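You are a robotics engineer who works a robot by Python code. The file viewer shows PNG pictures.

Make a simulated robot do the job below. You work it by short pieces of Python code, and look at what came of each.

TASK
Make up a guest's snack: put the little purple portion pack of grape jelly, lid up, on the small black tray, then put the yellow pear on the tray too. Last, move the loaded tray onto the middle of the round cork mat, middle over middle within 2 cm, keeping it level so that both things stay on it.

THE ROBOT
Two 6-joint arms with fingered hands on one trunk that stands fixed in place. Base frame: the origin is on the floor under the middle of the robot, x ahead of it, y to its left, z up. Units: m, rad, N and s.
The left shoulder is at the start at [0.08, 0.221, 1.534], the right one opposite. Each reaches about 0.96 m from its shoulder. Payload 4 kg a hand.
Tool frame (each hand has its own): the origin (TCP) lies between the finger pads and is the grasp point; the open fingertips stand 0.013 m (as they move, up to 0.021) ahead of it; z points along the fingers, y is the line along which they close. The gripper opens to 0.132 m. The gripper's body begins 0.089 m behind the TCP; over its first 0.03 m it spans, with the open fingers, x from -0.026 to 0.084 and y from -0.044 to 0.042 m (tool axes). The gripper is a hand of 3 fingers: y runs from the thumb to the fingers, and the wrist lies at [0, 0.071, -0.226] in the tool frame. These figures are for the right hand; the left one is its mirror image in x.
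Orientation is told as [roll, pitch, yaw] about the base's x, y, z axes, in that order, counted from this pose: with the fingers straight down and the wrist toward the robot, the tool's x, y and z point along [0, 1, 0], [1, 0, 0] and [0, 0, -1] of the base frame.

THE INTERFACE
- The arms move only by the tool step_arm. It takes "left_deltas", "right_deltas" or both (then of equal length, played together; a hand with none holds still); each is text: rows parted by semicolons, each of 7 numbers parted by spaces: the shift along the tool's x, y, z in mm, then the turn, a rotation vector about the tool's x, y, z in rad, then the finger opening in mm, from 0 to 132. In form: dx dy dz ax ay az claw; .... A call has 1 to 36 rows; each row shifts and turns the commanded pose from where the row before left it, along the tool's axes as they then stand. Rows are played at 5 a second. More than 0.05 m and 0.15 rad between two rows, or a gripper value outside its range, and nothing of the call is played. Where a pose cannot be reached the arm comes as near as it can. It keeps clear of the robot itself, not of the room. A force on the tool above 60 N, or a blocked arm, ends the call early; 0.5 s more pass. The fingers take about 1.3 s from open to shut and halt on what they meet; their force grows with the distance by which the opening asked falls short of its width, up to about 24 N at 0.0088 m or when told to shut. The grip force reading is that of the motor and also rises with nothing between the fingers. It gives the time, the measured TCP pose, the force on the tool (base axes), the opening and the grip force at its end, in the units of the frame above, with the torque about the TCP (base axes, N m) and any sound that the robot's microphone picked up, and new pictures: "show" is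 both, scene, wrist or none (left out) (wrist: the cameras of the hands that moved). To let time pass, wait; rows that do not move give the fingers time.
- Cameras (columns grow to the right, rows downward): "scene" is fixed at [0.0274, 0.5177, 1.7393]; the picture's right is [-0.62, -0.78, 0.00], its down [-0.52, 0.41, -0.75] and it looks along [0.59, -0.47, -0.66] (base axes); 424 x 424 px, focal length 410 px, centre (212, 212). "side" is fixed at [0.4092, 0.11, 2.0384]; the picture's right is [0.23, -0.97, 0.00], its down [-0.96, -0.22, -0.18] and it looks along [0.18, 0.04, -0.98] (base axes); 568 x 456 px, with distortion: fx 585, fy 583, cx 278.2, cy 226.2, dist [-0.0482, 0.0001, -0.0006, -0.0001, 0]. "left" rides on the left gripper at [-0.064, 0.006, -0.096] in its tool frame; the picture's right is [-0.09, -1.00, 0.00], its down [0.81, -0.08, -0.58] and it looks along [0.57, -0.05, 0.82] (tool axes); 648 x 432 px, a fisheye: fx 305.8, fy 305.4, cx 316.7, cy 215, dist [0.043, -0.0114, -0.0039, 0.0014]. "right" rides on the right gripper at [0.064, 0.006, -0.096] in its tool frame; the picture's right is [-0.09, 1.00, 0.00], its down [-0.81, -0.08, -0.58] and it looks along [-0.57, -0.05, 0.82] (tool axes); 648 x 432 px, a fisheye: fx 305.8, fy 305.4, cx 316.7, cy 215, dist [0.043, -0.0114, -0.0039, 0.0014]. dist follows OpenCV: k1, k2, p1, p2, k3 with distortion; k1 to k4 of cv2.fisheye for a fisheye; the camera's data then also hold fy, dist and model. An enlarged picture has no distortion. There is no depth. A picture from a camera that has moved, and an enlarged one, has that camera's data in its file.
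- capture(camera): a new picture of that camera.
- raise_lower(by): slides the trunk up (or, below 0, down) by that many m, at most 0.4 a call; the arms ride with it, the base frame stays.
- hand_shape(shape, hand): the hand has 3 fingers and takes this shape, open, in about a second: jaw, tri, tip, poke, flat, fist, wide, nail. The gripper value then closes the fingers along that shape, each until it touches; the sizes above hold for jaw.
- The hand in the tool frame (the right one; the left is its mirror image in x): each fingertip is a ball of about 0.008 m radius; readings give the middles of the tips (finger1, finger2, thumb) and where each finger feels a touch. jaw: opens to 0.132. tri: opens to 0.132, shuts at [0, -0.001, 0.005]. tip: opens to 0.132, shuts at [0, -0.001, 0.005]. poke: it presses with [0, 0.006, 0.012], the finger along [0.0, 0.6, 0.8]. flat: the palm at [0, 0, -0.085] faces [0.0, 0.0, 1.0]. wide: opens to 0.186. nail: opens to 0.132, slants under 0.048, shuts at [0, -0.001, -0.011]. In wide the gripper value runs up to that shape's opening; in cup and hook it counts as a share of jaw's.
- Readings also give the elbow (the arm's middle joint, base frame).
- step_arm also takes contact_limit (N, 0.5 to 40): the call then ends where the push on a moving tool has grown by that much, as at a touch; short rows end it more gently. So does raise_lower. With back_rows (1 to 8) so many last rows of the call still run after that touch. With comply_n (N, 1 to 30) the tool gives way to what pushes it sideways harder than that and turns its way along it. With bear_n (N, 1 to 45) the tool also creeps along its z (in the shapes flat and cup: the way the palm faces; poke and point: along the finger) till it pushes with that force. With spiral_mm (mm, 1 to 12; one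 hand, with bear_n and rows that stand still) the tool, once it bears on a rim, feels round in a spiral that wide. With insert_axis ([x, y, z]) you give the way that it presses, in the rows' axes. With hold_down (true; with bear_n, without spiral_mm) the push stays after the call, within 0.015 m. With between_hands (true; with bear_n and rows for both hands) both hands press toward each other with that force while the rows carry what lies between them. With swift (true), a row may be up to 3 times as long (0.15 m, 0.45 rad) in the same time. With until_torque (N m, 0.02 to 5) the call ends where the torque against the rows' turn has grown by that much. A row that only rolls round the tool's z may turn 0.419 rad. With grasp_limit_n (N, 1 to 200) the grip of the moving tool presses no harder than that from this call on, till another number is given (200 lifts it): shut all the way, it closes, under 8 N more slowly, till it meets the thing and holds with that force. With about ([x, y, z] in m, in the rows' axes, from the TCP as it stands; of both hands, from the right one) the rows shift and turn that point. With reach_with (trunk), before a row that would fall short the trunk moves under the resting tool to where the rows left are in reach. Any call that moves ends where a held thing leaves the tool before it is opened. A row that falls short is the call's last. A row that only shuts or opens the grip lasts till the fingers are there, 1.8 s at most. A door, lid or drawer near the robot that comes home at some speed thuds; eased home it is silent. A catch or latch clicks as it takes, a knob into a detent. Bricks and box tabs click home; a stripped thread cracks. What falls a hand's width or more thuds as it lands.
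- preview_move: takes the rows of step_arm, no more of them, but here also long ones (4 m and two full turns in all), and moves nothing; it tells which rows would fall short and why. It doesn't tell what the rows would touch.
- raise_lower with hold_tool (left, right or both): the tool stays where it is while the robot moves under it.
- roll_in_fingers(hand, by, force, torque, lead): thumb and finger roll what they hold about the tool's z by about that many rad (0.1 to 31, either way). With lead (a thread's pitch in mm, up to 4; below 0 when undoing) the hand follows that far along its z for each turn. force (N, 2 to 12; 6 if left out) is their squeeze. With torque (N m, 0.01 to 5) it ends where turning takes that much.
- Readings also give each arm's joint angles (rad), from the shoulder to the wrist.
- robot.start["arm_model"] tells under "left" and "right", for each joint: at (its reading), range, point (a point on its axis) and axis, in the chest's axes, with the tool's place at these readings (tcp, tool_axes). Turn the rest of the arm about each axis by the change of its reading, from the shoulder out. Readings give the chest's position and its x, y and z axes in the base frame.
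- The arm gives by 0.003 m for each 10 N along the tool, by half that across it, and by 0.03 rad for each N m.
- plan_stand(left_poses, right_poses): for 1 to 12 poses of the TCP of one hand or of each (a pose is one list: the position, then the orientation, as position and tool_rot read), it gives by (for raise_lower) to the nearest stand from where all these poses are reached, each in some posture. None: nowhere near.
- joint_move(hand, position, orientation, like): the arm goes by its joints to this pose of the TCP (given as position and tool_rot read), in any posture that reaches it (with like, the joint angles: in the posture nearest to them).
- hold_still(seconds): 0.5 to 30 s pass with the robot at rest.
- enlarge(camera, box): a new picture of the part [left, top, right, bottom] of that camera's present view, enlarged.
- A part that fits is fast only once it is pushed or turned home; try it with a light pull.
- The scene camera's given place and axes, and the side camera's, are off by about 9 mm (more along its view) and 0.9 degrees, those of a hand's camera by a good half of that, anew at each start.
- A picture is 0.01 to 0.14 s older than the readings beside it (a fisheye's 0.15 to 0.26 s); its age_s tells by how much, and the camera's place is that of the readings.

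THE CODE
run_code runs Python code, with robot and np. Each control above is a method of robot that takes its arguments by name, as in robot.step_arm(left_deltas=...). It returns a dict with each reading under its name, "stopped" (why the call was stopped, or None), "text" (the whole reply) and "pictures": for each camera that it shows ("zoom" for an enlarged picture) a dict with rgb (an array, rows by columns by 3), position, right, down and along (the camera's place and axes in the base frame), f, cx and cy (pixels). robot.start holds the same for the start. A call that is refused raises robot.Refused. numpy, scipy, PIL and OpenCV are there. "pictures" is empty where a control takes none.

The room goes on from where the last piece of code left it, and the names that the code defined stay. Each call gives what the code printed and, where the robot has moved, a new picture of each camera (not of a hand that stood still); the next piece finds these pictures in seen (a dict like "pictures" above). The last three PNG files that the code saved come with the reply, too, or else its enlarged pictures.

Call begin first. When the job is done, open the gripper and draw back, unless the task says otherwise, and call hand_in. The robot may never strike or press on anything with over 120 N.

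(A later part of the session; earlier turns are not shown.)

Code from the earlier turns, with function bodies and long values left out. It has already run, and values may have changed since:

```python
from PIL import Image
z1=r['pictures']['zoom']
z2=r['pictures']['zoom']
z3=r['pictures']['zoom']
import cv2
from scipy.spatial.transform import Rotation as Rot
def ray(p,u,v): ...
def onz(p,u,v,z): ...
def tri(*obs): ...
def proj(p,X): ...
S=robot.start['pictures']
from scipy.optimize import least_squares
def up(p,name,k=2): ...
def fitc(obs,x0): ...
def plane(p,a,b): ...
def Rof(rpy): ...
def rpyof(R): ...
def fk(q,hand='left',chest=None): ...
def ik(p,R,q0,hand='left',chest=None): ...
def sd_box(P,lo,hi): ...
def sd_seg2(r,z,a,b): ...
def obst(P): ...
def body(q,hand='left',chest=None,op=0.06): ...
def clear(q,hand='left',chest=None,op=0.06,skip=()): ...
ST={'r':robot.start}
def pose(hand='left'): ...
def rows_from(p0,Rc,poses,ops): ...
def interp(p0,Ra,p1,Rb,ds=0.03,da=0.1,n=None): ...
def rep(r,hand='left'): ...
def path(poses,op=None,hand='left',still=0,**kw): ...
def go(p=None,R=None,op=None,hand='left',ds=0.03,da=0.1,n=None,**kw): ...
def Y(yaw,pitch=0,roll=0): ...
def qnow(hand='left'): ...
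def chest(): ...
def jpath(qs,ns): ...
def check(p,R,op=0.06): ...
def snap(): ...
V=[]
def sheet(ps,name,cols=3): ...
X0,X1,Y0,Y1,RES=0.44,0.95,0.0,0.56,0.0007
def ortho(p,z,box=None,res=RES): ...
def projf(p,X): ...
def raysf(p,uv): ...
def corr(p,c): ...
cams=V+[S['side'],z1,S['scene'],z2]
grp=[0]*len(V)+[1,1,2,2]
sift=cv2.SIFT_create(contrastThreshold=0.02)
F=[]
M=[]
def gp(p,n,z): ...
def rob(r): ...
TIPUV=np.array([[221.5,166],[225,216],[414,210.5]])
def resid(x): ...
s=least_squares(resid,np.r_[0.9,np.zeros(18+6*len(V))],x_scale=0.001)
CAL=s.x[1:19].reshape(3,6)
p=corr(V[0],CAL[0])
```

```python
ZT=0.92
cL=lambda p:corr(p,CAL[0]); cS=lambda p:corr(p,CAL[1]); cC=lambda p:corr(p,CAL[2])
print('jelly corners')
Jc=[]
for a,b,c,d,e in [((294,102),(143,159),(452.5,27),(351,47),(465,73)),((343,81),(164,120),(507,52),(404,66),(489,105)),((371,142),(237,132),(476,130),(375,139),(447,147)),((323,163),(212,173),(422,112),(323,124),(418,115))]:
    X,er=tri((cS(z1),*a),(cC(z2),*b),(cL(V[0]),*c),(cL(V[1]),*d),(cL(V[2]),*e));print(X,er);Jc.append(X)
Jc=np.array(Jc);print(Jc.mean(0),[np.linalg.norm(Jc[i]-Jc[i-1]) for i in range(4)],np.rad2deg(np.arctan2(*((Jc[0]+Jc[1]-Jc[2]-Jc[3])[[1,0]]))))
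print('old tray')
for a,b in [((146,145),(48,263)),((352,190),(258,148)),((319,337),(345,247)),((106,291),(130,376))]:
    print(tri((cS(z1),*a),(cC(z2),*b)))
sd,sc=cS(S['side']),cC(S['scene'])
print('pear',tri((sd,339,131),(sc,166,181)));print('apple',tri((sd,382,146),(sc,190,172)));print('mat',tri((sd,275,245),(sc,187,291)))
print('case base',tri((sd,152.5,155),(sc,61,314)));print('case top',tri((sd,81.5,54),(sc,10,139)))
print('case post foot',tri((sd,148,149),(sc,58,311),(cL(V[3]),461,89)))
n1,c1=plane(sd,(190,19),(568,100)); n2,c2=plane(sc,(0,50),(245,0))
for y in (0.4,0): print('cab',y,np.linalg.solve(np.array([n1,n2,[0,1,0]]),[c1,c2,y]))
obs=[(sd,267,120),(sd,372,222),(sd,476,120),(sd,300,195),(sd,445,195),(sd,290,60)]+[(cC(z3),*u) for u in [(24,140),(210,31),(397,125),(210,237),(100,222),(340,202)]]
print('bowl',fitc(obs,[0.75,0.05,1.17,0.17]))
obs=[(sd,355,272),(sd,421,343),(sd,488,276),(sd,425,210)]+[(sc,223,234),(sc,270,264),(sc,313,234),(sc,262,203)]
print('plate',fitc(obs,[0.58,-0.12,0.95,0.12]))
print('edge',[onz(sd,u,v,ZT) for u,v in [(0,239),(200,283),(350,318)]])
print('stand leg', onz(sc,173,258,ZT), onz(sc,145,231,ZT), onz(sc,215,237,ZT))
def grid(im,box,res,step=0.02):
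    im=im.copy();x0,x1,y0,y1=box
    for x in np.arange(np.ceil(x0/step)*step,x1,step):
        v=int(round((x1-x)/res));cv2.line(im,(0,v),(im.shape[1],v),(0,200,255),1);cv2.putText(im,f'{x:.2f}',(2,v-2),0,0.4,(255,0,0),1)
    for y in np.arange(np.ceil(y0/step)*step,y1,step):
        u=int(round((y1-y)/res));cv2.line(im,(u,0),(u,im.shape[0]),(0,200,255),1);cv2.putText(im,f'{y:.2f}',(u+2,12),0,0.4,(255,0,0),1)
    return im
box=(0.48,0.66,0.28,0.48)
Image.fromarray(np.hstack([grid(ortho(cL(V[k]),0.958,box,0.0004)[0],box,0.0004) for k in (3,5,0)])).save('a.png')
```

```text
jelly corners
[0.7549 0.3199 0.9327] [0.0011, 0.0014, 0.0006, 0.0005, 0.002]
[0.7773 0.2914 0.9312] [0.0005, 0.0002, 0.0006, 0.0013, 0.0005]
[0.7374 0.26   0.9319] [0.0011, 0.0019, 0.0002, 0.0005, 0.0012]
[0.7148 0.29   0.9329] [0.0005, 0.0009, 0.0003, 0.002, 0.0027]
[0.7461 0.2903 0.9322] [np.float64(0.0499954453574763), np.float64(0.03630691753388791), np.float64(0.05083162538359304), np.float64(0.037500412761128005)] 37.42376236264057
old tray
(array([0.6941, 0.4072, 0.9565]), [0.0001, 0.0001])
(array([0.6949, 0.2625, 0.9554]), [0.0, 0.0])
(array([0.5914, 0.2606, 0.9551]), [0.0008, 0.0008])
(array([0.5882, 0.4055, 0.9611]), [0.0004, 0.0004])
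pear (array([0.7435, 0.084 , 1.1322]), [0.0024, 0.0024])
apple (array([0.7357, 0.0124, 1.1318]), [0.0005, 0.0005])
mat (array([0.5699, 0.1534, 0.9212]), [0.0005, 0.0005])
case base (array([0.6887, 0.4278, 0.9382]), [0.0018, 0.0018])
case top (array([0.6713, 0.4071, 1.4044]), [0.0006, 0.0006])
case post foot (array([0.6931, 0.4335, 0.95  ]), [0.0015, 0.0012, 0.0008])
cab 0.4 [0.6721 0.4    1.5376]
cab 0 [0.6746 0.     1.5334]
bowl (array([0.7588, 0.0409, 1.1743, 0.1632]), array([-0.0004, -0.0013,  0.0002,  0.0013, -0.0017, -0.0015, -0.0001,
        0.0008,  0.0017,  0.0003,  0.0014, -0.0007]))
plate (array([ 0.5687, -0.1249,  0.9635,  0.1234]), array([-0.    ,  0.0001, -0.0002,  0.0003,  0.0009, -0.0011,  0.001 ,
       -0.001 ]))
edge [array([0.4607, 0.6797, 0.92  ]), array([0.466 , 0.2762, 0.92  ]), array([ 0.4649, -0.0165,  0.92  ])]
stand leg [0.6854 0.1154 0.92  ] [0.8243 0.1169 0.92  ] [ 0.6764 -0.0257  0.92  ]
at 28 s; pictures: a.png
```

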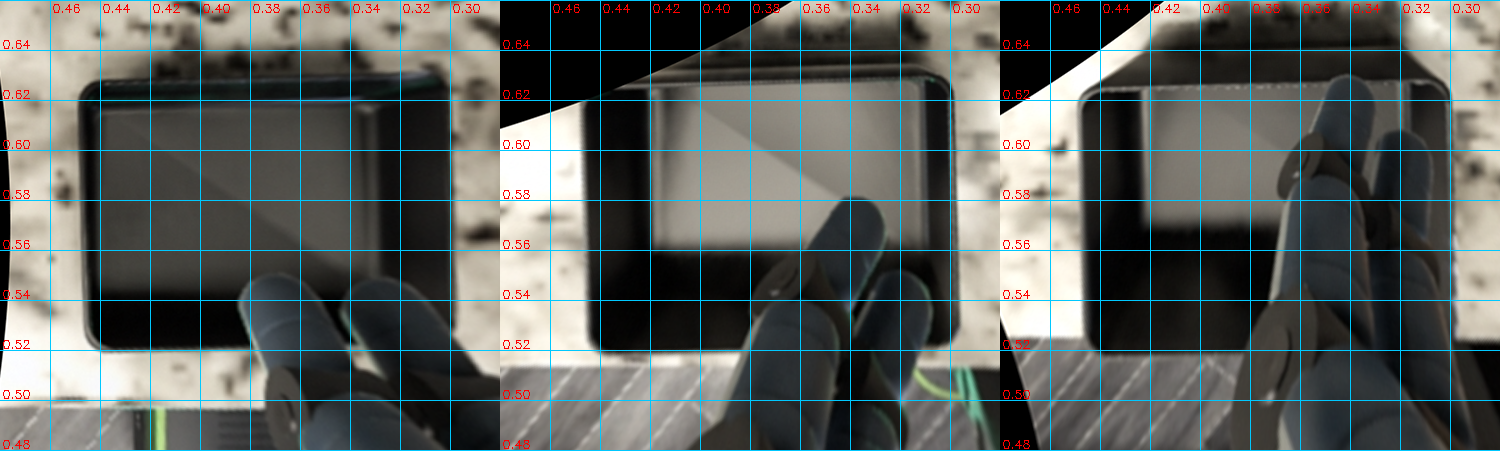

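```python
def obst(P):
    r=np.linalg.norm(P[:,:2]-[0.759,0.041],axis=1)
    r2=np.linalg.norm(P[:,:2]-[0.569,-0.125],axis=1)
    return dict(counter=sd_box(P,[0.46,-1,0.0],[1.2,1.5,ZT]),
      cab=sd_box(P,[0.655,-1,1.53],[1.2,1.5,2.4]),
      case=np.minimum(sd_box(P,[0.688,0.427,ZT],[1.1,1.0,1.40]),sd_box(P,[0.668,0.405,1.375],[1.1,1.0,1.41])),
      bowl=np.minimum(sd_seg2(r,P[:,2],(0.06,1.10),(0.164,1.175)),sd_seg2(r,P[:,2],(0.0,1.10),(0.06,1.10))),
      stand=sd_box(P,[0.675,-0.04,ZT],[0.84,0.125,1.09]),
      plate=np.minimum(sd_seg2(r2,P[:,2],(0,0.96),(0.125,0.965)),np.linalg.norm(P-[0.569,-0.125,0.97],axis=1)-0.09))
def toolplane(p,xt,res=0.0004):
    ys=np.arange(0.11,-0.11,-res);zs=np.arange(-0.08,0.03,res)
    Z,Yy=np.meshgrid(zs,ys,indexing='ij')
    P=np.stack([np.full(Z.size,xt),Yy.ravel(),Z.ravel()],1)@p['tR'].T+p['tp']
    uv=projf(cL(p),P).reshape(*Z.shape,2).astype(np.float32)
    im=cv2.remap(p['rgb'],uv[...,0],uv[...,1],cv2.INTER_CUBIC)
    for y in np.arange(-0.1,0.11,0.02):
        u=int(round((0.11-y)/res));cv2.line(im,(u,0),(u,im.shape[0]),(0,200,255),1);cv2.putText(im,f'{y*1000:.0f}',(u+2,12),0,0.4,(255,0,0),1)
    for z in np.arange(-0.06,0.03,0.02):
        v=int(round((z+0.08)/res));cv2.line(im,(0,v),(im.shape[1],v),(0,200,255),1);cv2.putText(im,f'{z*1000:.0f}',(2,v-2),0,0.4,(255,0,0),1)
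    return im
go([0.60,0.30,1.04],Y(130))
rowsI=[]
for sh in ('jaw','tip','nail'):
    r=robot.hand_shape(shape=sh,hand='left');ST['r']=r
    row=[]
    for op in (110,66,36):
        go(op=op,still=3);p=snap();print(sh,op,p['tips']);row.append(toolplane(p,-0.012))
    rowsI.append(np.hstack(row))
Image.fromarray(np.vstack(rowsI)).save('a.png')
```

```text
t 29.2 stop None p [0.6002, 0.3015, 1.0413] rpy [  0.1  -0.1 129.9] F [0.1, -0.3, 0.0] T [0.0, -0.01, -0.01] w 0.06 gf 0.1 q [0.276, 0.52, 0.0, 1.817, 0.675, -1.92, 2.367] chest [0.0031, 0.0, 1.3652]
    ["left joints allow a turn about the tool's z of: [0.175, -0.698]"]
t 31.6 stop None p [0.6002, 0.3015, 1.0414] rpy [  0.1  -0.1 129.9] F [-0.3, 0.6, 0.3] T [0.0, 0.01, 0.0] w 0.1095 gf 0.0 q [0.276, 0.52, 0.0, 1.817, 0.674, -1.92, 2.367] chest [0.0032, 0.0, 1.3652]
    ["left joints allow a turn about the tool's z of: [0.175, -0.698]"]
jaw 110 [[-0.0122, 0.0624, 0.0045], [0.0117, 0.063, 0.0049], [0.0, -0.0643, 0.0036]]
t 34.5 stop None p [0.6002, 0.3015, 1.0414] rpy [  0.1  -0.1 129.9] F [-0.5, 0.4, -0.8] T [-0.03, 0.0, -0.01] w 0.0655 gf 0.1 q [0.276, 0.52, 0.0, 1.817, 0.674, -1.92, 2.367] chest [0.0032, 0.0, 1.3652]
    ["left joints allow a turn about the tool's z of: [0.175, -0.698]"]
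jaw 66 [[-0.0119, 0.0402, 0.0052], [0.0128, 0.0414, 0.0047], [-0.0008, -0.0412, 0.0049]]
t 36.8 stop None p [0.6002, 0.3015, 1.0414] rpy [  0.1  -0.1 129.9] F [0.2, -0.4, 0.6] T [-0.01, -0.01, 0.02] w 0.0358 gf 0.0 q [0.276, 0.52, 0.0, 1.817, 0.674, -1.92, 2.367] chest [0.0032, 0.0, 1.3652]
    ["left joints allow a turn about the tool's z of: [0.175, -0.698]"]
jaw 36 [[-0.0114, 0.0264, 0.0053], [0.0117, 0.0267, 0.005], [-0.0002, -0.0267, 0.0038]]
t 40.0 stop None p [0.6002, 0.3015, 1.0414] rpy [  0.1  -0.1 129.9] F [-0.7, 0.1, -0.8] T [0.07, -0.02, 0.01] w 0.1109 gf 0.0 q [0.276, 0.52, 0.0, 1.817, 0.674, -1.92, 2.367] chest [0.0032, 0.0, 1.3652]
    ["left joints allow a turn about the tool's z of: [0.175, -0.698]"]
tip 110 [[-0.0121, 0.0621, 0.0046], [0.0123, 0.0629, 0.005], [-0.0001, -0.0637, 0.0034]]
t 43.1 stop None p [0.6002, 0.3015, 1.0414] rpy [  0.1  -0.1 129.9] F [0.2, -0.7, 0.5] T [-0.02, -0.01, 0.03] w 0.065 gf 0.0 q [0.276, 0.52, 0.0, 1.817, 0.674, -1.92, 2.367] chest [0.0032, 0.0, 1.3652]
    ["left joints allow a turn about the tool's z of: [0.175, -0.698]"]
tip 66 [[-0.012, 0.0393, 0.0045], [0.0124, 0.04, 0.0053], [0.0003, -0.0415, 0.004]]
t 45.2 stop None p [0.6002, 0.3015, 1.0414] rpy [  0.1  -0.1 129.9] F [0.4, 0.0, -0.3] T [0.0, -0.03, 0.0] w 0.0359 gf 0.1 q [0.276, 0.52, 0.0, 1.817, 0.674, -1.92, 2.367] chest [0.0032, 0.0, 1.3652]
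    ["left joints allow a turn about the tool's z of: [0.175, -0.698]"]
tip 36 [[-0.0126, 0.0262, 0.0049], [0.0127, 0.0257, 0.0047], [-0.0003, -0.0274, 0.0042]]
t 48.4 stop None p [0.6002, 0.3015, 1.0413] rpy [  0.1  -0.1 129.9] F [0.1, 0.0, -0.1] T [-0.01, 0.0, -0.03] w 0.1084 gf 0.1 q [0.276, 0.52, 0.0, 1.817, 0.674, -1.92, 2.367] chest [0.0032, 0.0, 1.3652]
    ["left joints allow a turn about the tool's z of: [0.175, -0.698]"]
nail 110 [[-0.0125, 0.0636, 0.0046], [0.0118, 0.063, 0.006], [-0.0003, -0.0636, 0.0044]]
t 50.8 stop None p [0.6002, 0.3015, 1.0414] rpy [  0.1  -0.1 129.9] F [0.6, -1.4, -0.2] T [0.0, 0.03, 0.01] w 0.0664 gf 0.0 q [0.276, 0.52, 0.0, 1.817, 0.674, -1.92, 2.367] chest [0.0032, 0.0, 1.3652]
    ["left joints allow a turn about the tool's z of: [0.175, -0.698]"]
nail 66 [[-0.0116, 0.0411, 0.0008], [0.0116, 0.0415, 0.0016], [-0.0003, -0.042, 0.0006]]
t 52.9 stop None p [0.6002, 0.3015, 1.0414] rpy [  0.1  -0.1 129.9] F [-0.2, -0.2, -0.1] T [0.01, 0.03, 0.0] w 0.0357 gf 0.0 q [0.276, 0.52, 0.0, 1.817, 0.674, -1.92, 2.367] chest [0.0032, 0.0, 1.3652]
    ["left joints allow a turn about the tool's z of: [0.175, -0.698]"]
nail 36 [[-0.012, 0.0264, -0.0111], [0.0118, 0.0259, -0.0115], [-0.0001, -0.0269, -0.0124]]
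at 53 s; pictures: scene, left, side, a.png
```

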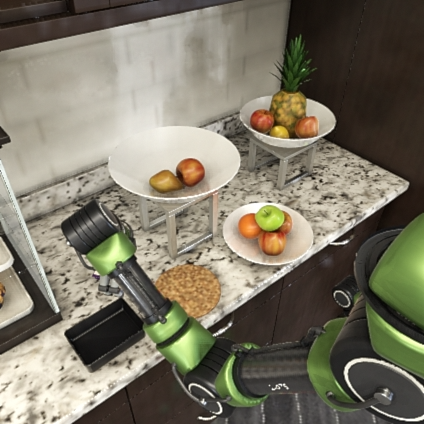

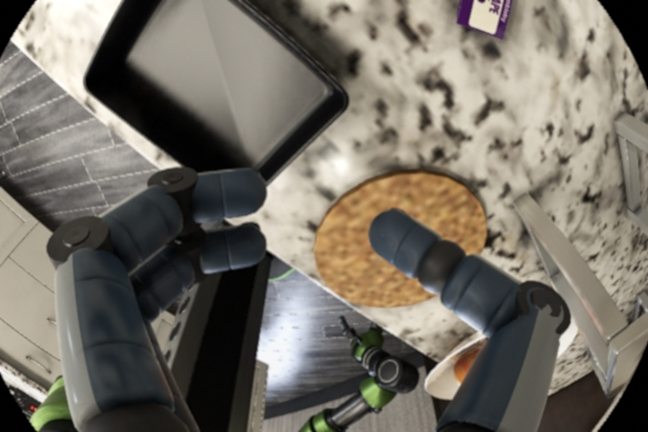

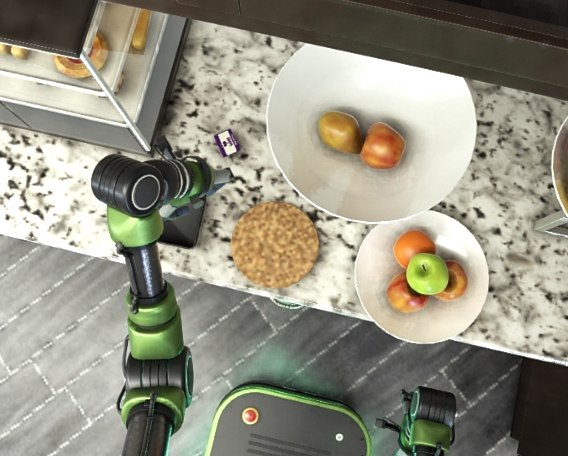

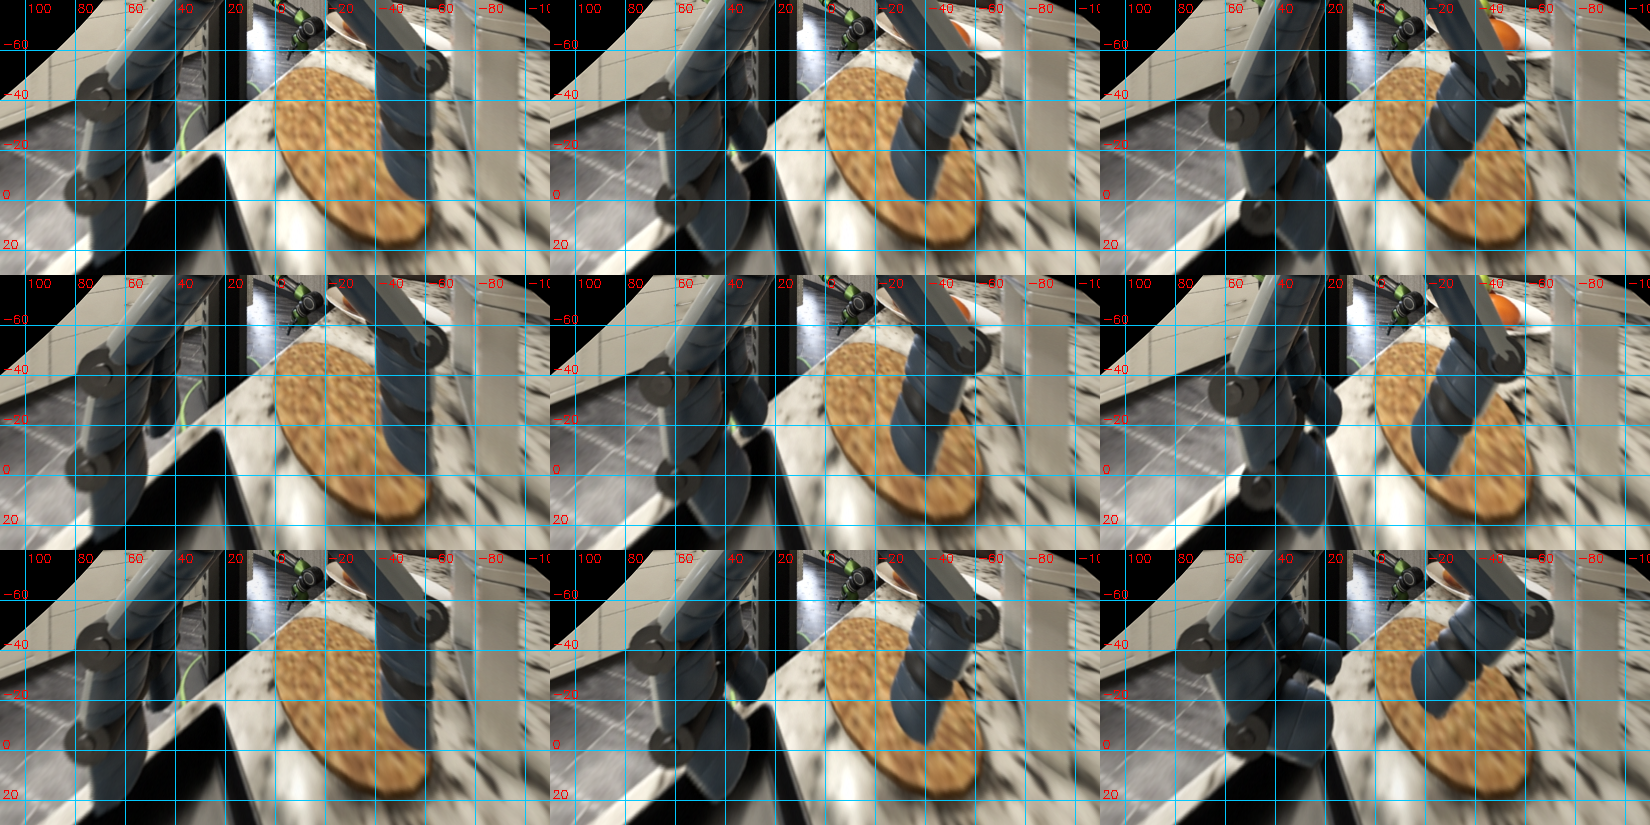

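```python
r=robot.hand_shape(shape='jaw',hand='left');ST['r']=r
go(op=56,still=3)
n1,c1=plane(sd,(150,149),(86,57)); n2,c2=plane(sc,(59,310),(3,165))
for z in (0.96,1.16,1.35): print('post',np.linalg.solve(np.array([n1,n2,[0,0,1]]),[c1,c2,z]))
p,R,J=fk(qnow(),chest=chest());print('wrist',J[5])
za=robot.enlarge(camera='side',box=[70,110,250,254])['pictures']['zoom']
zb=robot.enlarge(camera='scene',box=[30,180,180,330])['pictures']['zoom']
for z,c,nm in ((za,cS,'a.png'),(zb,cC,'b.png')):
    im=z['rgb'].copy();q=c(z)
    for X,rad in ((J[5],0.062),(J[6],0.048)):
        uv=projf(q,X)[0];cv2.circle(im,tuple(int(a) for a in uv),int(rad*q['f']/((X-q['position'])@q['along'])),(255,0,0),1)
    Image.fromarray(im).save(nm)
check([0.746,0.290,0.935],Y(128));check([0.746,0.290,0.99],Y(128))
```

```text
t 56.8 stop None p [0.6002, 0.3015, 1.0414] rpy [  0.1  -0.1 129.9] F [0.0, 0.5, 1.0] T [0.01, -0.01, 0.0] w 0.0552 gf 0.0 q [0.276, 0.52, 0.0, 1.817, 0.674, -1.92, 2.367] chest [0.0032, 0.0, 1.3652]
    ["left joints allow a turn about the tool's z of: [0.175, -0.698]"]
post [0.694  0.4294 0.96  ]
post [0.6935 0.4287 1.16  ]
post [0.6931 0.428  1.35  ]
wrist [0.5543 0.3549 1.2695]
ik [ 0.2   0.78  0.    1.    0.62 -1.45  2.06] 0.0 {'counter': (0.002, 'tip'), 'case': (0.019, 'wrist'), 'bowl': (0.079, 'flange')}
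ik [ 0.2   0.82  0.    1.1   0.61 -1.56  2.14] 0.0 {'counter': (0.057, 'tip'), 'case': (0.019, 'wrist'), 'bowl': (0.06, 'flange')}
at 57 s; pictures: scene, left, side, a.png, b.png
```

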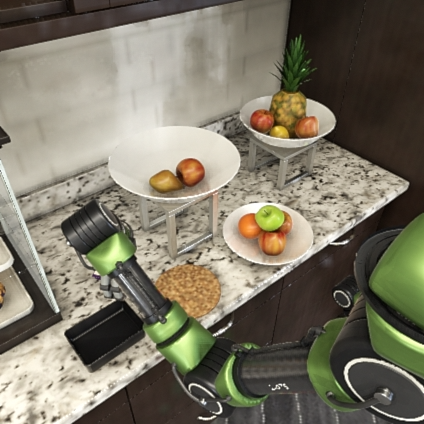

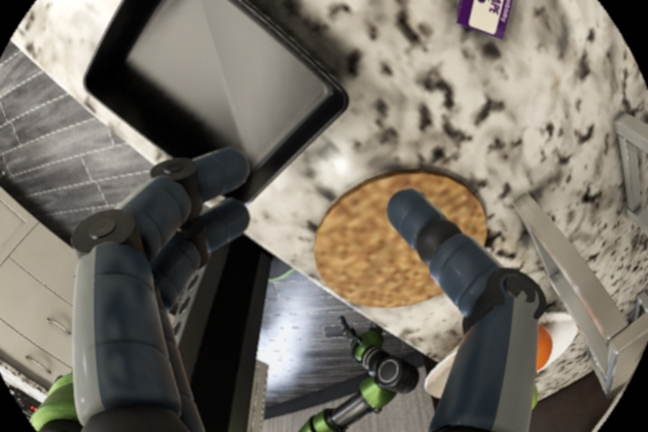

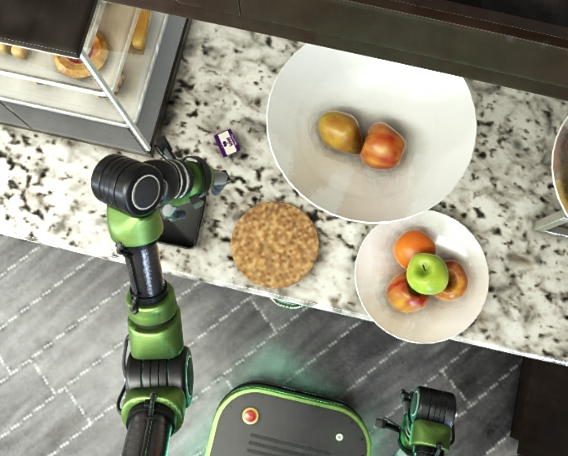

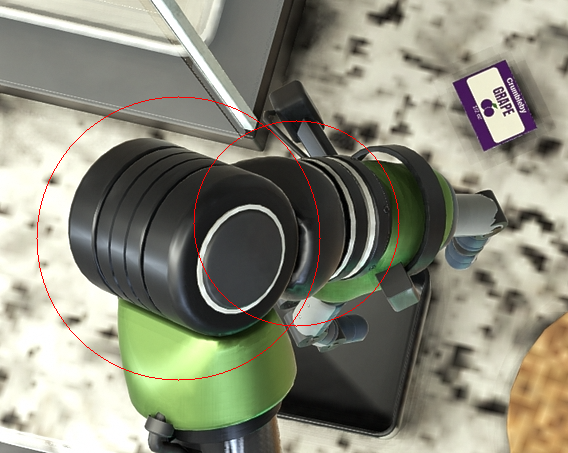

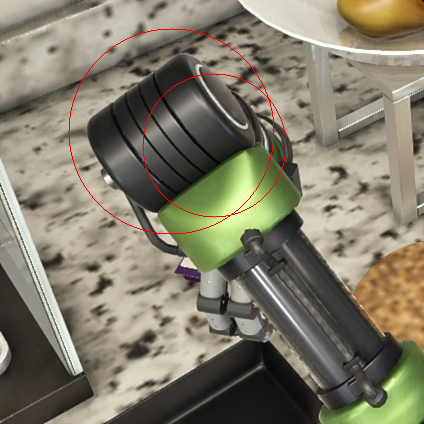

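```python
r=go([0.68,0.29,1.0],Y(127.5),ds=0.02)
r=go([0.746,0.290,0.975],Y(127.5),ds=0.01,contact_limit=6,still=2)
p=snap();q=cL(p);im=cv2.resize(p['rgb'],None,fx=2,fy=2,interpolation=cv2.INTER_CUBIC)
for uv in projf(q,Jc): cv2.circle(im,tuple(int(a*2+0.5) for a in uv),4,(255,0,0),1)
Image.fromarray(im).save('a.png')
```

```text
t 58.3 stop None p [0.6792, 0.2885, 1.0015] rpy [ -0.2   0.2 127.6] F [0.5, 0.0, 0.4] T [-0.02, 0.0, -0.01] w 0.0553 gf 0.0 q [0.22, 0.637, 0.0, 1.471, 0.632, -1.728, 2.231] chest [0.0035, -0.0001, 1.3652]
    ["left joints allow a turn about the tool's z of: [0.524, -0.873]"]
t 61.7 stop None p [0.7463, 0.2912, 0.9733] rpy [ -0.1   0.2 127.7] F [1.5, -0.2, 0.6] T [0.0, 0.01, 0.02] w 0.0553 gf 0.2 q [0.201, 0.805, 0.0, 1.079, 0.618, -1.534, 2.114] chest [0.0024, 0.0009, 1.3642]
    ["left joints allow a turn about the tool's z of: [0.873, -0.873]"]
at 62 s; pictures: scene, left, side, a.png
```

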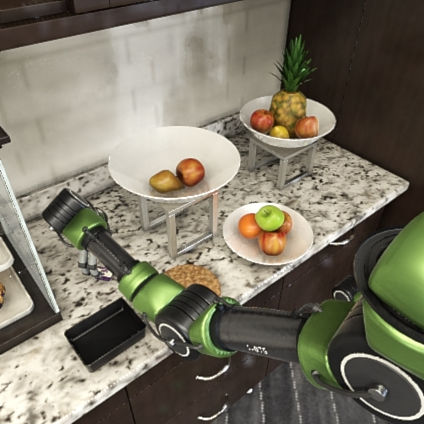

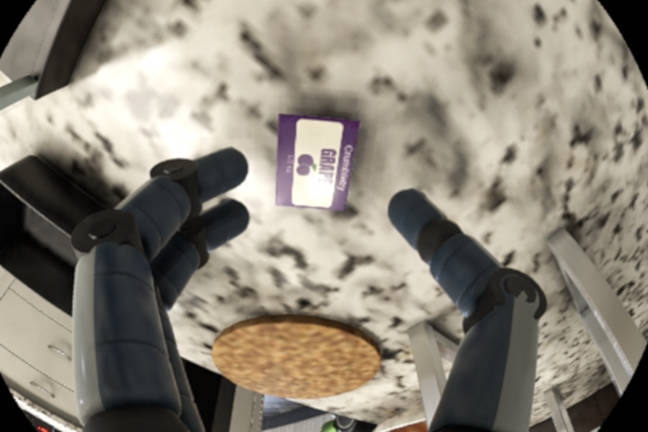

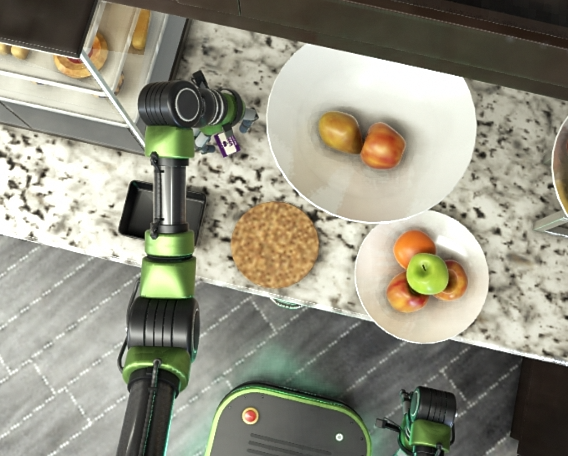

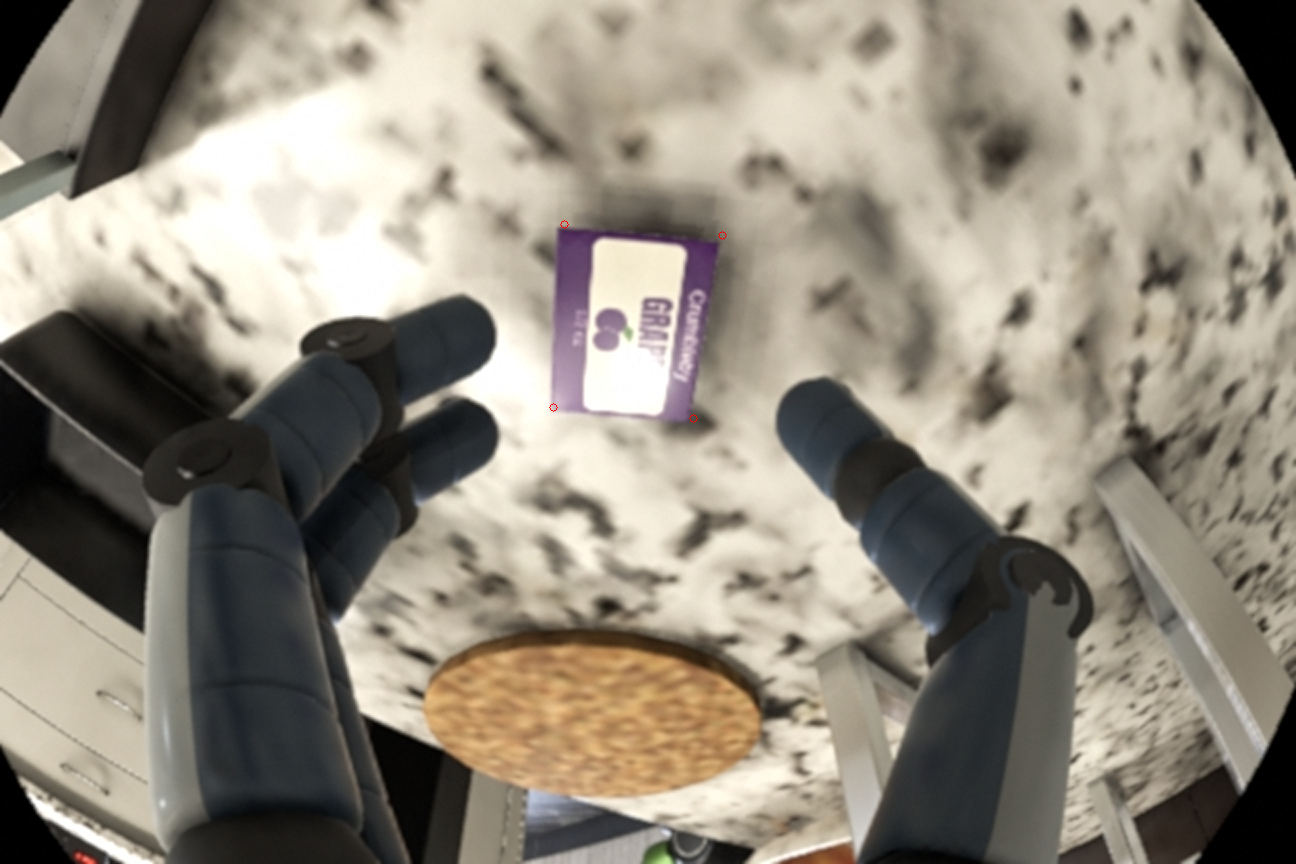

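```python
r=go([0.7455,0.2902,0.945],Y(127.5),ds=0.008,contact_limit=5,still=1)
r=go([0.7455,0.2902,0.929],Y(127.5),ds=0.0015,contact_limit=3)
r=robot.hold_still(seconds=0.6);ST['r']=r;rep(r);print(r['text'])
```

```text
t 64.2 stop None p [0.7468, 0.2893, 0.9438] rpy [  0.1  -0.4 127.5] F [0.2, 0.0, -0.4] T [0.02, -0.01, -0.01] w 0.0553 gf 0.0 q [0.195, 0.789, 0.0, 1.025, 0.613, -1.48, 2.079] chest [0.0023, 0.0008, 1.3642]
    ["left joints allow a turn about the tool's z of: [0.873, -0.873]"]
t 66.8 stop stopped in row 10 (left hand): the force on the tool changed by as much as was asked; the commanded pose now lies on the row's line, as far along as the tool got p [0.7446, 0.289, 0.9353] rpy [ -0.1   0.  127.5] F [0.6, -0.5, 1.1] T [0.07, -0.01, -0.05] w 0.0551 gf 0.1 q [0.199, 0.777, 0.0, 1.018, 0.62, -1.461, 2.063] chest [0.0022, 0.0006, 1.3642]
    ["left joints allow a turn about the tool's z of: [0.698, -0.873]", "stopped in row 10 (left hand): the force on the tool changed by as much as was asked; the commanded pose now lies on the row's line, as far along as the tool got", 'left_touch: [[-0.0106, 0.0357, 0.014], [0.0119, 0.0369, 0.0158], -]']
t 67.4 stop None p [0.7444, 0.2893, 0.9351] rpy [ -0.1   0.  127.5] F [0.1, -0.8, 0.9] T [0.04, 0.03, -0.02] w 0.0557 gf 0.0 q [0.199, 0.777, 0.0, 1.016, 0.62, -1.463, 2.061] chest [0.0022, 0.0008, 1.3642]
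    ['left_touch: [[-0.0125, 0.037, 0.0146], -, -]']
time: 67.4
left_position: [0.7444, 0.2893, 0.9351]
left_tool_rot: [-0.001, 0.0, 2.225]
left_ft_force: [0.1, -0.8, 0.9]
left_mean force: [0.39, 0.38, 1.72]
left_ft_torque: [0.04, 0.03, -0.02]
left_grip_width: 0.0557
left_gripper_force: 0.0
left_shape: jaw
left_fingertips: [[-0.0117, 0.0366, 0.0054], [0.012, 0.0363, 0.0051], [0.0006, -0.0374, 0.0046]]
left_touch: [[-0.0125, 0.037, 0.0146], -, -]
left_joint angles: [0.199, 0.777, 0.0, 1.016, 0.62, -1.463, 2.061]
left_elbow: [0.3631, 0.2773, 1.1261]
right_position: [0.2628, -0.2202, 0.6312]
right_tool_rot: [-0.001, 0.004, 0.0]
right_ft_force: [0.0, -0.3, -0.5]
right_mean force: [-0.18, -0.07, 0.18]
right_ft_torque: [0.03, 0.03, 0.03]
right_grip_width: 0.132
right_gripper_force: 0.1
right_shape: jaw
right_fingertips: [[0.0111, 0.0743, 0.0051], [-0.0117, 0.0748, 0.0048], [-0.0003, -0.0752, 0.0038]]
right_joint angles: [-0.005, -0.271, 0.0, 1.545, 0.003, -1.97, 0.005]
right_elbow: [0.0162, -0.2157, 0.991]
trunk travel left (down, up): [-0.617, 0.223]
chest position: [0.0022, 0.0008, 1.3642]
chest axes: [[1.0, 0.0, -0.0022], [0.0, 1.0, -0.0003], [0.0022, 0.0003, 1.0]]
at 67 s; pictures: scene, left, side
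```

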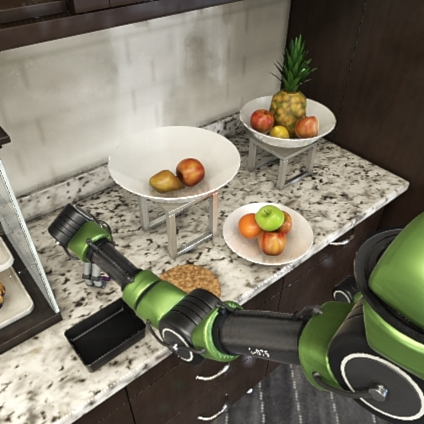

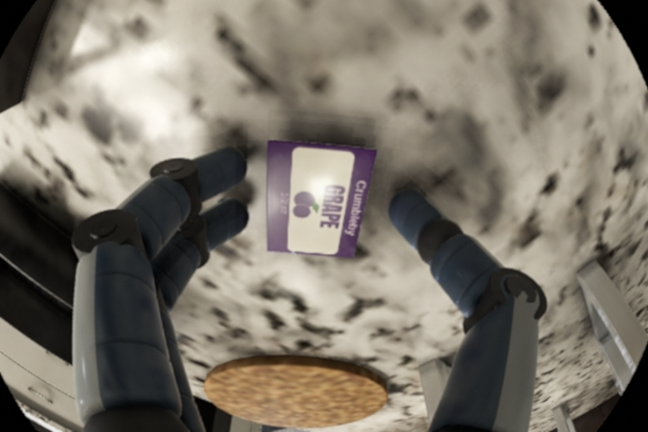

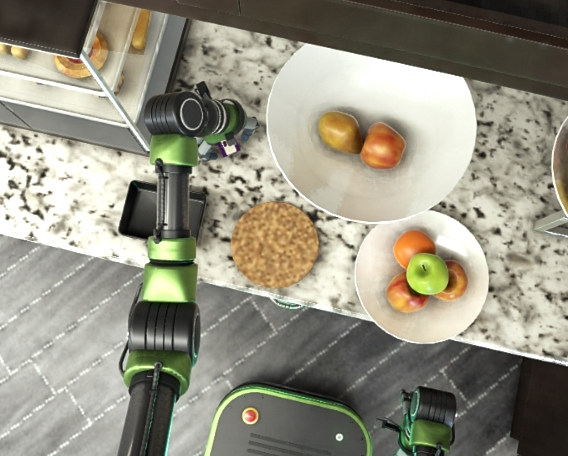

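```python
r=go([0.7452,0.2900,0.9362],Y(127.5),still=1)
r=go(op=0,still=8,grasp_limit_n=5)
print(r['left_fingertips'])
p=snap();up(p,'a.png')
```

```text
t 68.2 stop None p [0.7462, 0.2914, 0.9355] rpy [ -0.1   0.1 127.5] F [0.7, -0.6, -0.3] T [0.03, 0.0, 0.0] w 0.0553 gf 0.0 q [0.201, 0.782, 0.0, 1.011, 0.621, -1.463, 2.061] chest [0.0023, 0.0009, 1.3642]
    ["left joints allow a turn about the tool's z of: [0.698, -0.873]"]
t 70.9 stop None p [0.7463, 0.2914, 0.9354] rpy [ -0.1   0.1 127.5] F [0.3, 0.5, 0.1] T [0.02, 0.02, 0.04] w 0.0295 gf 4.9 q [0.202, 0.782, 0.0, 1.011, 0.621, -1.463, 2.059] chest [0.0023, 0.0009, 1.3642]
    ["left joints allow a turn about the tool's z of: [0.698, -0.873]", 'left_touch: [[-0.0127, 0.0174, 0.0046], [0.0108, 0.0163, 0.0058], [0.0001, -0.017, 0.004]]']
[[-0.0121, 0.0231, 0.0059], [0.0118, 0.0233, 0.0061], [-0.0007, -0.0242, 0.0045]]
at 71 s; pictures: scene, left, side, a.png
```

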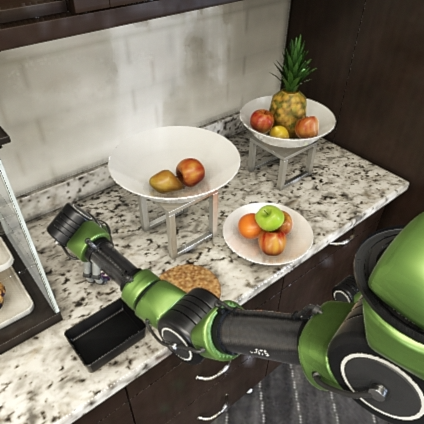

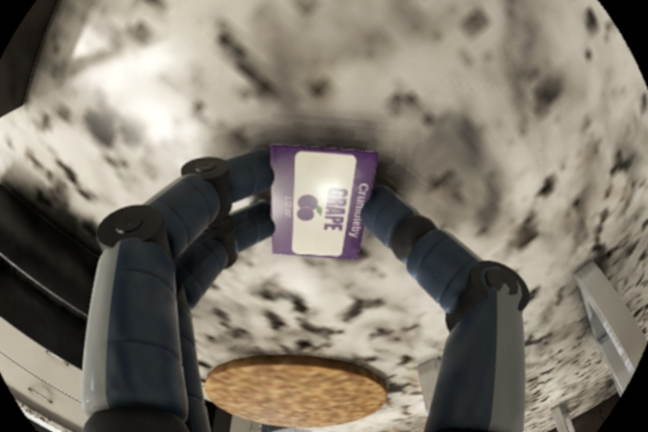

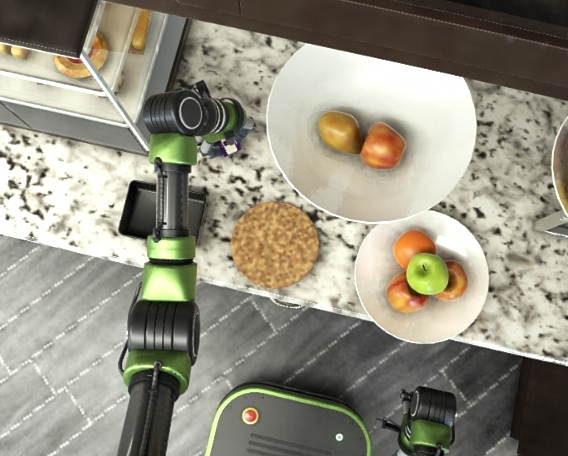

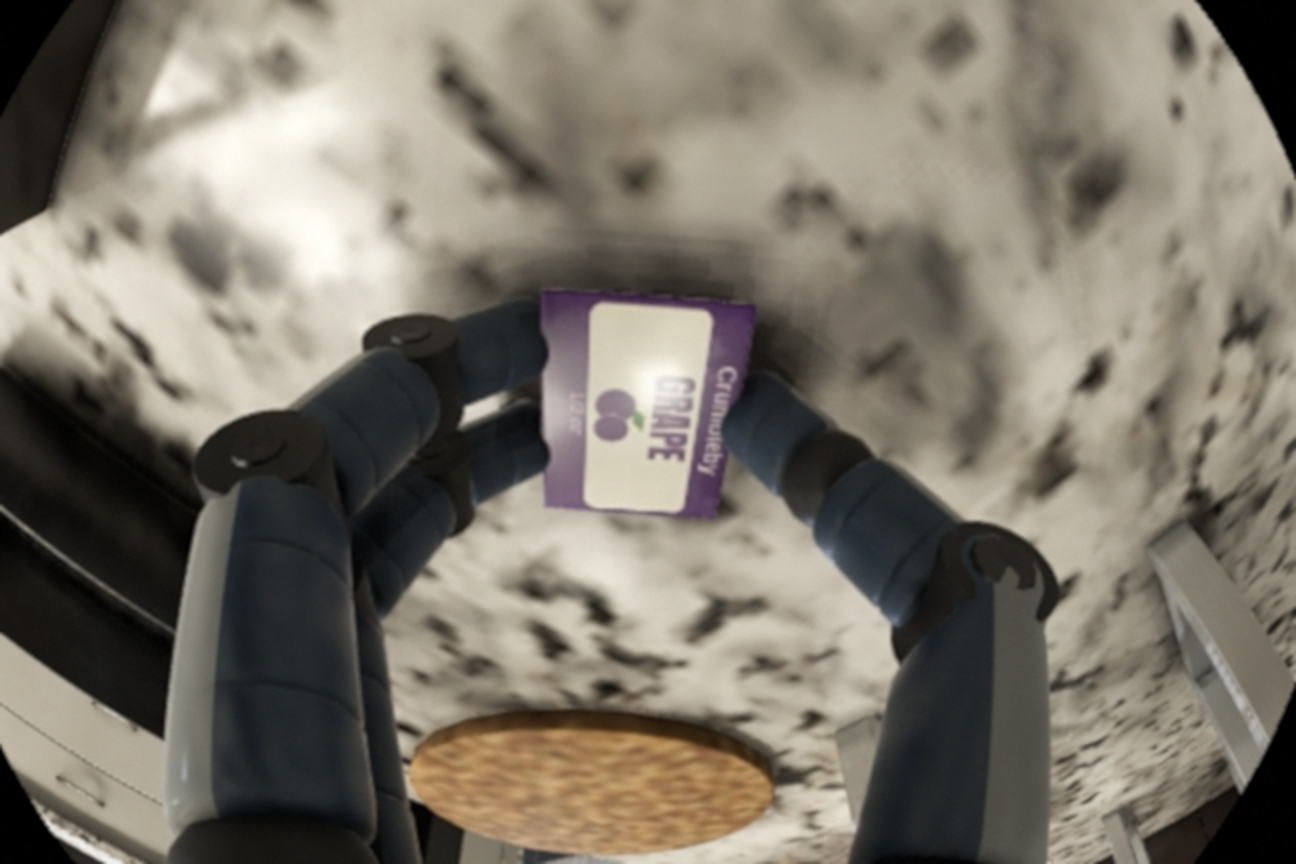

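```python
r=go([0.746,0.291,0.99],Y(127.5),ds=0.008)
r=go([0.66,0.30,1.01],Y(135),ds=0.015)
r=go([0.575,0.345,1.0],Y(160),ds=0.015,da=0.06,still=1)
p=snap();up(p,'a.png')
def ontool(p,u,v,xt):
    o,d=ray(cL(p),u,v);o=p['tR'].T@(o-p['tp']);d=p['tR'].T@d;return o+d*(xt-o[0])/d[0]
for u,v in [(200,168.5),(127,228)]: print(ontool(p,u,v,-0.0215))
print(ontool(p,499,275,-0.010),ontool(p,414,235,-0.008))
box=(0.48,0.66,0.28,0.48)
Image.fromarray(grid(ortho(cL(p),0.958,box,0.0004)[0],box,0.0004)).save('b.png')
```

```text
t 73.4 stop None p [0.747, 0.2893, 0.9893] rpy [ -0.1   0.1 127.5] F [0.7, 0.5, -0.1] T [0.02, 0.02, 0.0] w 0.0295 gf 5.0 q [0.197, 0.813, 0.0, 1.114, 0.616, -1.569, 2.142] chest [0.0024, 0.0008, 1.3642]
    ["left joints allow a turn about the tool's z of: [1.047, -0.873]", 'left_touch: [[-0.0127, 0.0179, 0.005], [0.0114, 0.0156, 0.0049], [-0.0007, -0.0164, 0.0042]]']
t 75.2 stop None p [0.6593, 0.2995, 1.0126] rpy [  0.2   0.1 134.5] F [0.0, 0.7, 0.0] T [0.03, 0.01, 0.02] w 0.0301 gf 5.1 q [0.241, 0.59, 0.0, 1.59, 0.597, -1.738, 2.346] chest [0.0025, 0.0007, 1.3648]
    ["left joints allow a turn about the tool's z of: [0.524, -0.698]", 'left_touch: [[-0.0122, 0.017, 0.0045], [0.0107, 0.0165, 0.0062], [-0.001, -0.0177, 0.0036]]']
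t 77.4 stop None p [0.5734, 0.3451, 0.9992] rpy [  0.2  -0.5 160.4] F [0.0, -0.3, 0.0] T [0.02, -0.04, 0.03] w 0.0301 gf 5.0 q [0.335, 0.37, 0.0, 1.923, 0.419, -1.71, 2.649] chest [0.0022, 0.0007, 1.3648]
    ["left joints allow a turn about the tool's z of: [0.698, -0.349]", 'left_touch: [[-0.0124, 0.0172, 0.0047], [0.0101, 0.0165, 0.0065], [-0.0005, -0.0183, 0.0044]]']
[-0.0215  0.0373 -0.0126]
[-0.0215  0.0461 -0.0442]
[-0.01   -0.055  -0.0398] [-0.008  -0.0323 -0.0205]
at 78 s; pictures: scene, left, side, a.png, b.png
```

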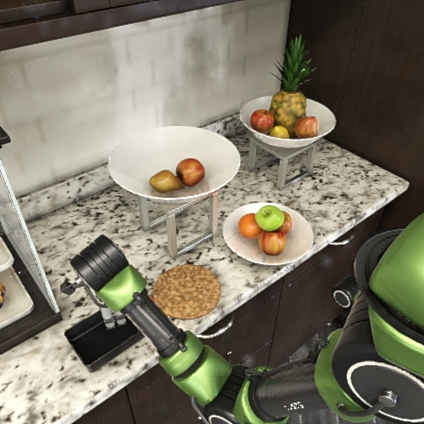

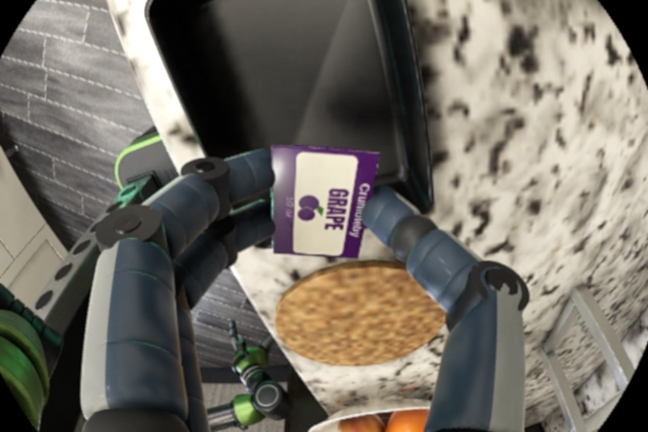

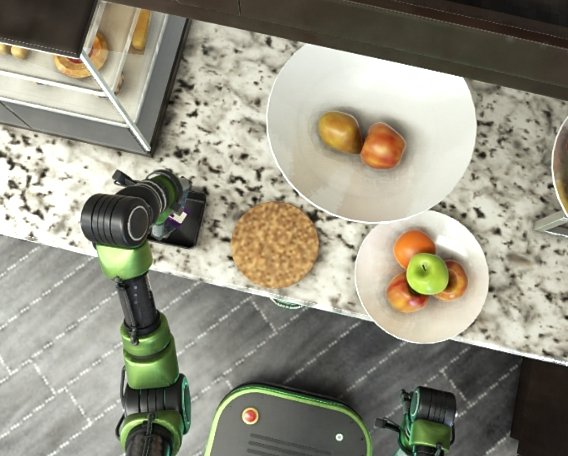

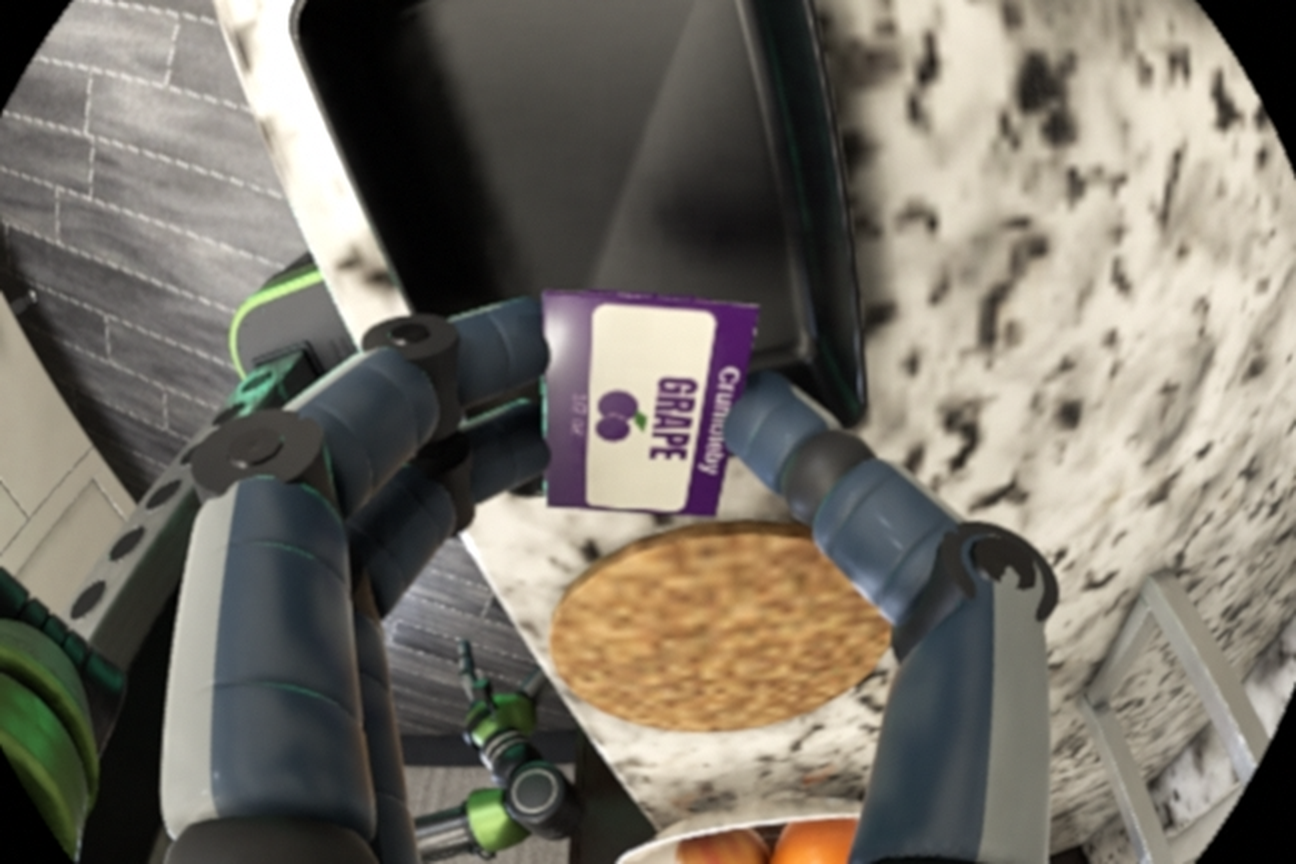

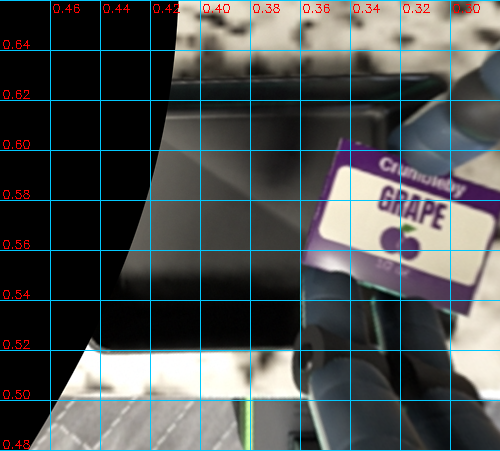

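```python
def ontoolz(p,u,v,zt):
    o,d=ray(cL(p),u,v);o=p['tR'].T@(o-p['tp']);d=p['tR'].T@d;return o+d*(zt-o[2])/d[2]
print(np.array([ontoolz(p,u/2,v/2,0.0032) for u,v in [(543,291),(759,304),(717,516),(548,507)]]))
for yaw in (176,178,180): check([0.5765,0.332,0.94],Y(yaw));check([0.5765,0.332,0.98],Y(yaw))
r=go([0.5765,0.333,0.978],Y(178),ds=0.008,da=0.05,still=2)
p=snap();up(p,'a.png')
Image.fromarray(grid(ortho(cL(p),0.958,box,0.0003)[0],box,0.0003,0.01)).save('b.png')
```

```text
[[-0.0239  0.0166  0.0032]
 [-0.0252 -0.0211  0.0032]
 [ 0.0255 -0.0224  0.0032]
 [ 0.0264  0.0149  0.0032]]
ik [ 0.26  0.26  0.    1.88  0.21 -1.47  2.86] 0.0 {'counter': (0.007, 'tip')}
ik [ 0.26  0.31  0.    1.94  0.21 -1.58  2.88] 0.0 {'counter': (0.047, 'tip')}
ik [ 0.26  0.26  0.    1.88  0.19 -1.47  2.89] 0.0 {'counter': (0.007, 'tip')}
ik [ 0.26  0.31  0.    1.94  0.19 -1.57  2.91] 0.0 {'counter': (0.047, 'tip')}
ik [ 0.25  0.26  0.    1.89  0.16 -1.46  2.93] 0.0 {'counter': (0.007, 'tip')}
ik [ 0.25  0.31  0.    1.94  0.16 -1.57  2.95] 0.0 {'counter': (0.047, 'tip')}
t 79.9 stop None p [0.5782, 0.3351, 0.9787] rpy [ -0.2   0.4 177.8] F [0.6, 0.1, -1.1] T [0.01, -0.04, -0.04] w 0.0301 gf 5.3 q [0.267, 0.307, 0.0, 1.944, 0.194, -1.567, 2.904] chest [0.0023, 0.0006, 1.3648]
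    ["left joints allow a turn about the tool's z of: [1.047, 0.0]", 'left_touch: [[-0.0128, 0.0168, 0.0053], [0.0115, 0.0159, 0.0054], [0.0, -0.0177, 0.0033]]']
at 80 s; pictures: scene, left, side, a.png, b.png
```

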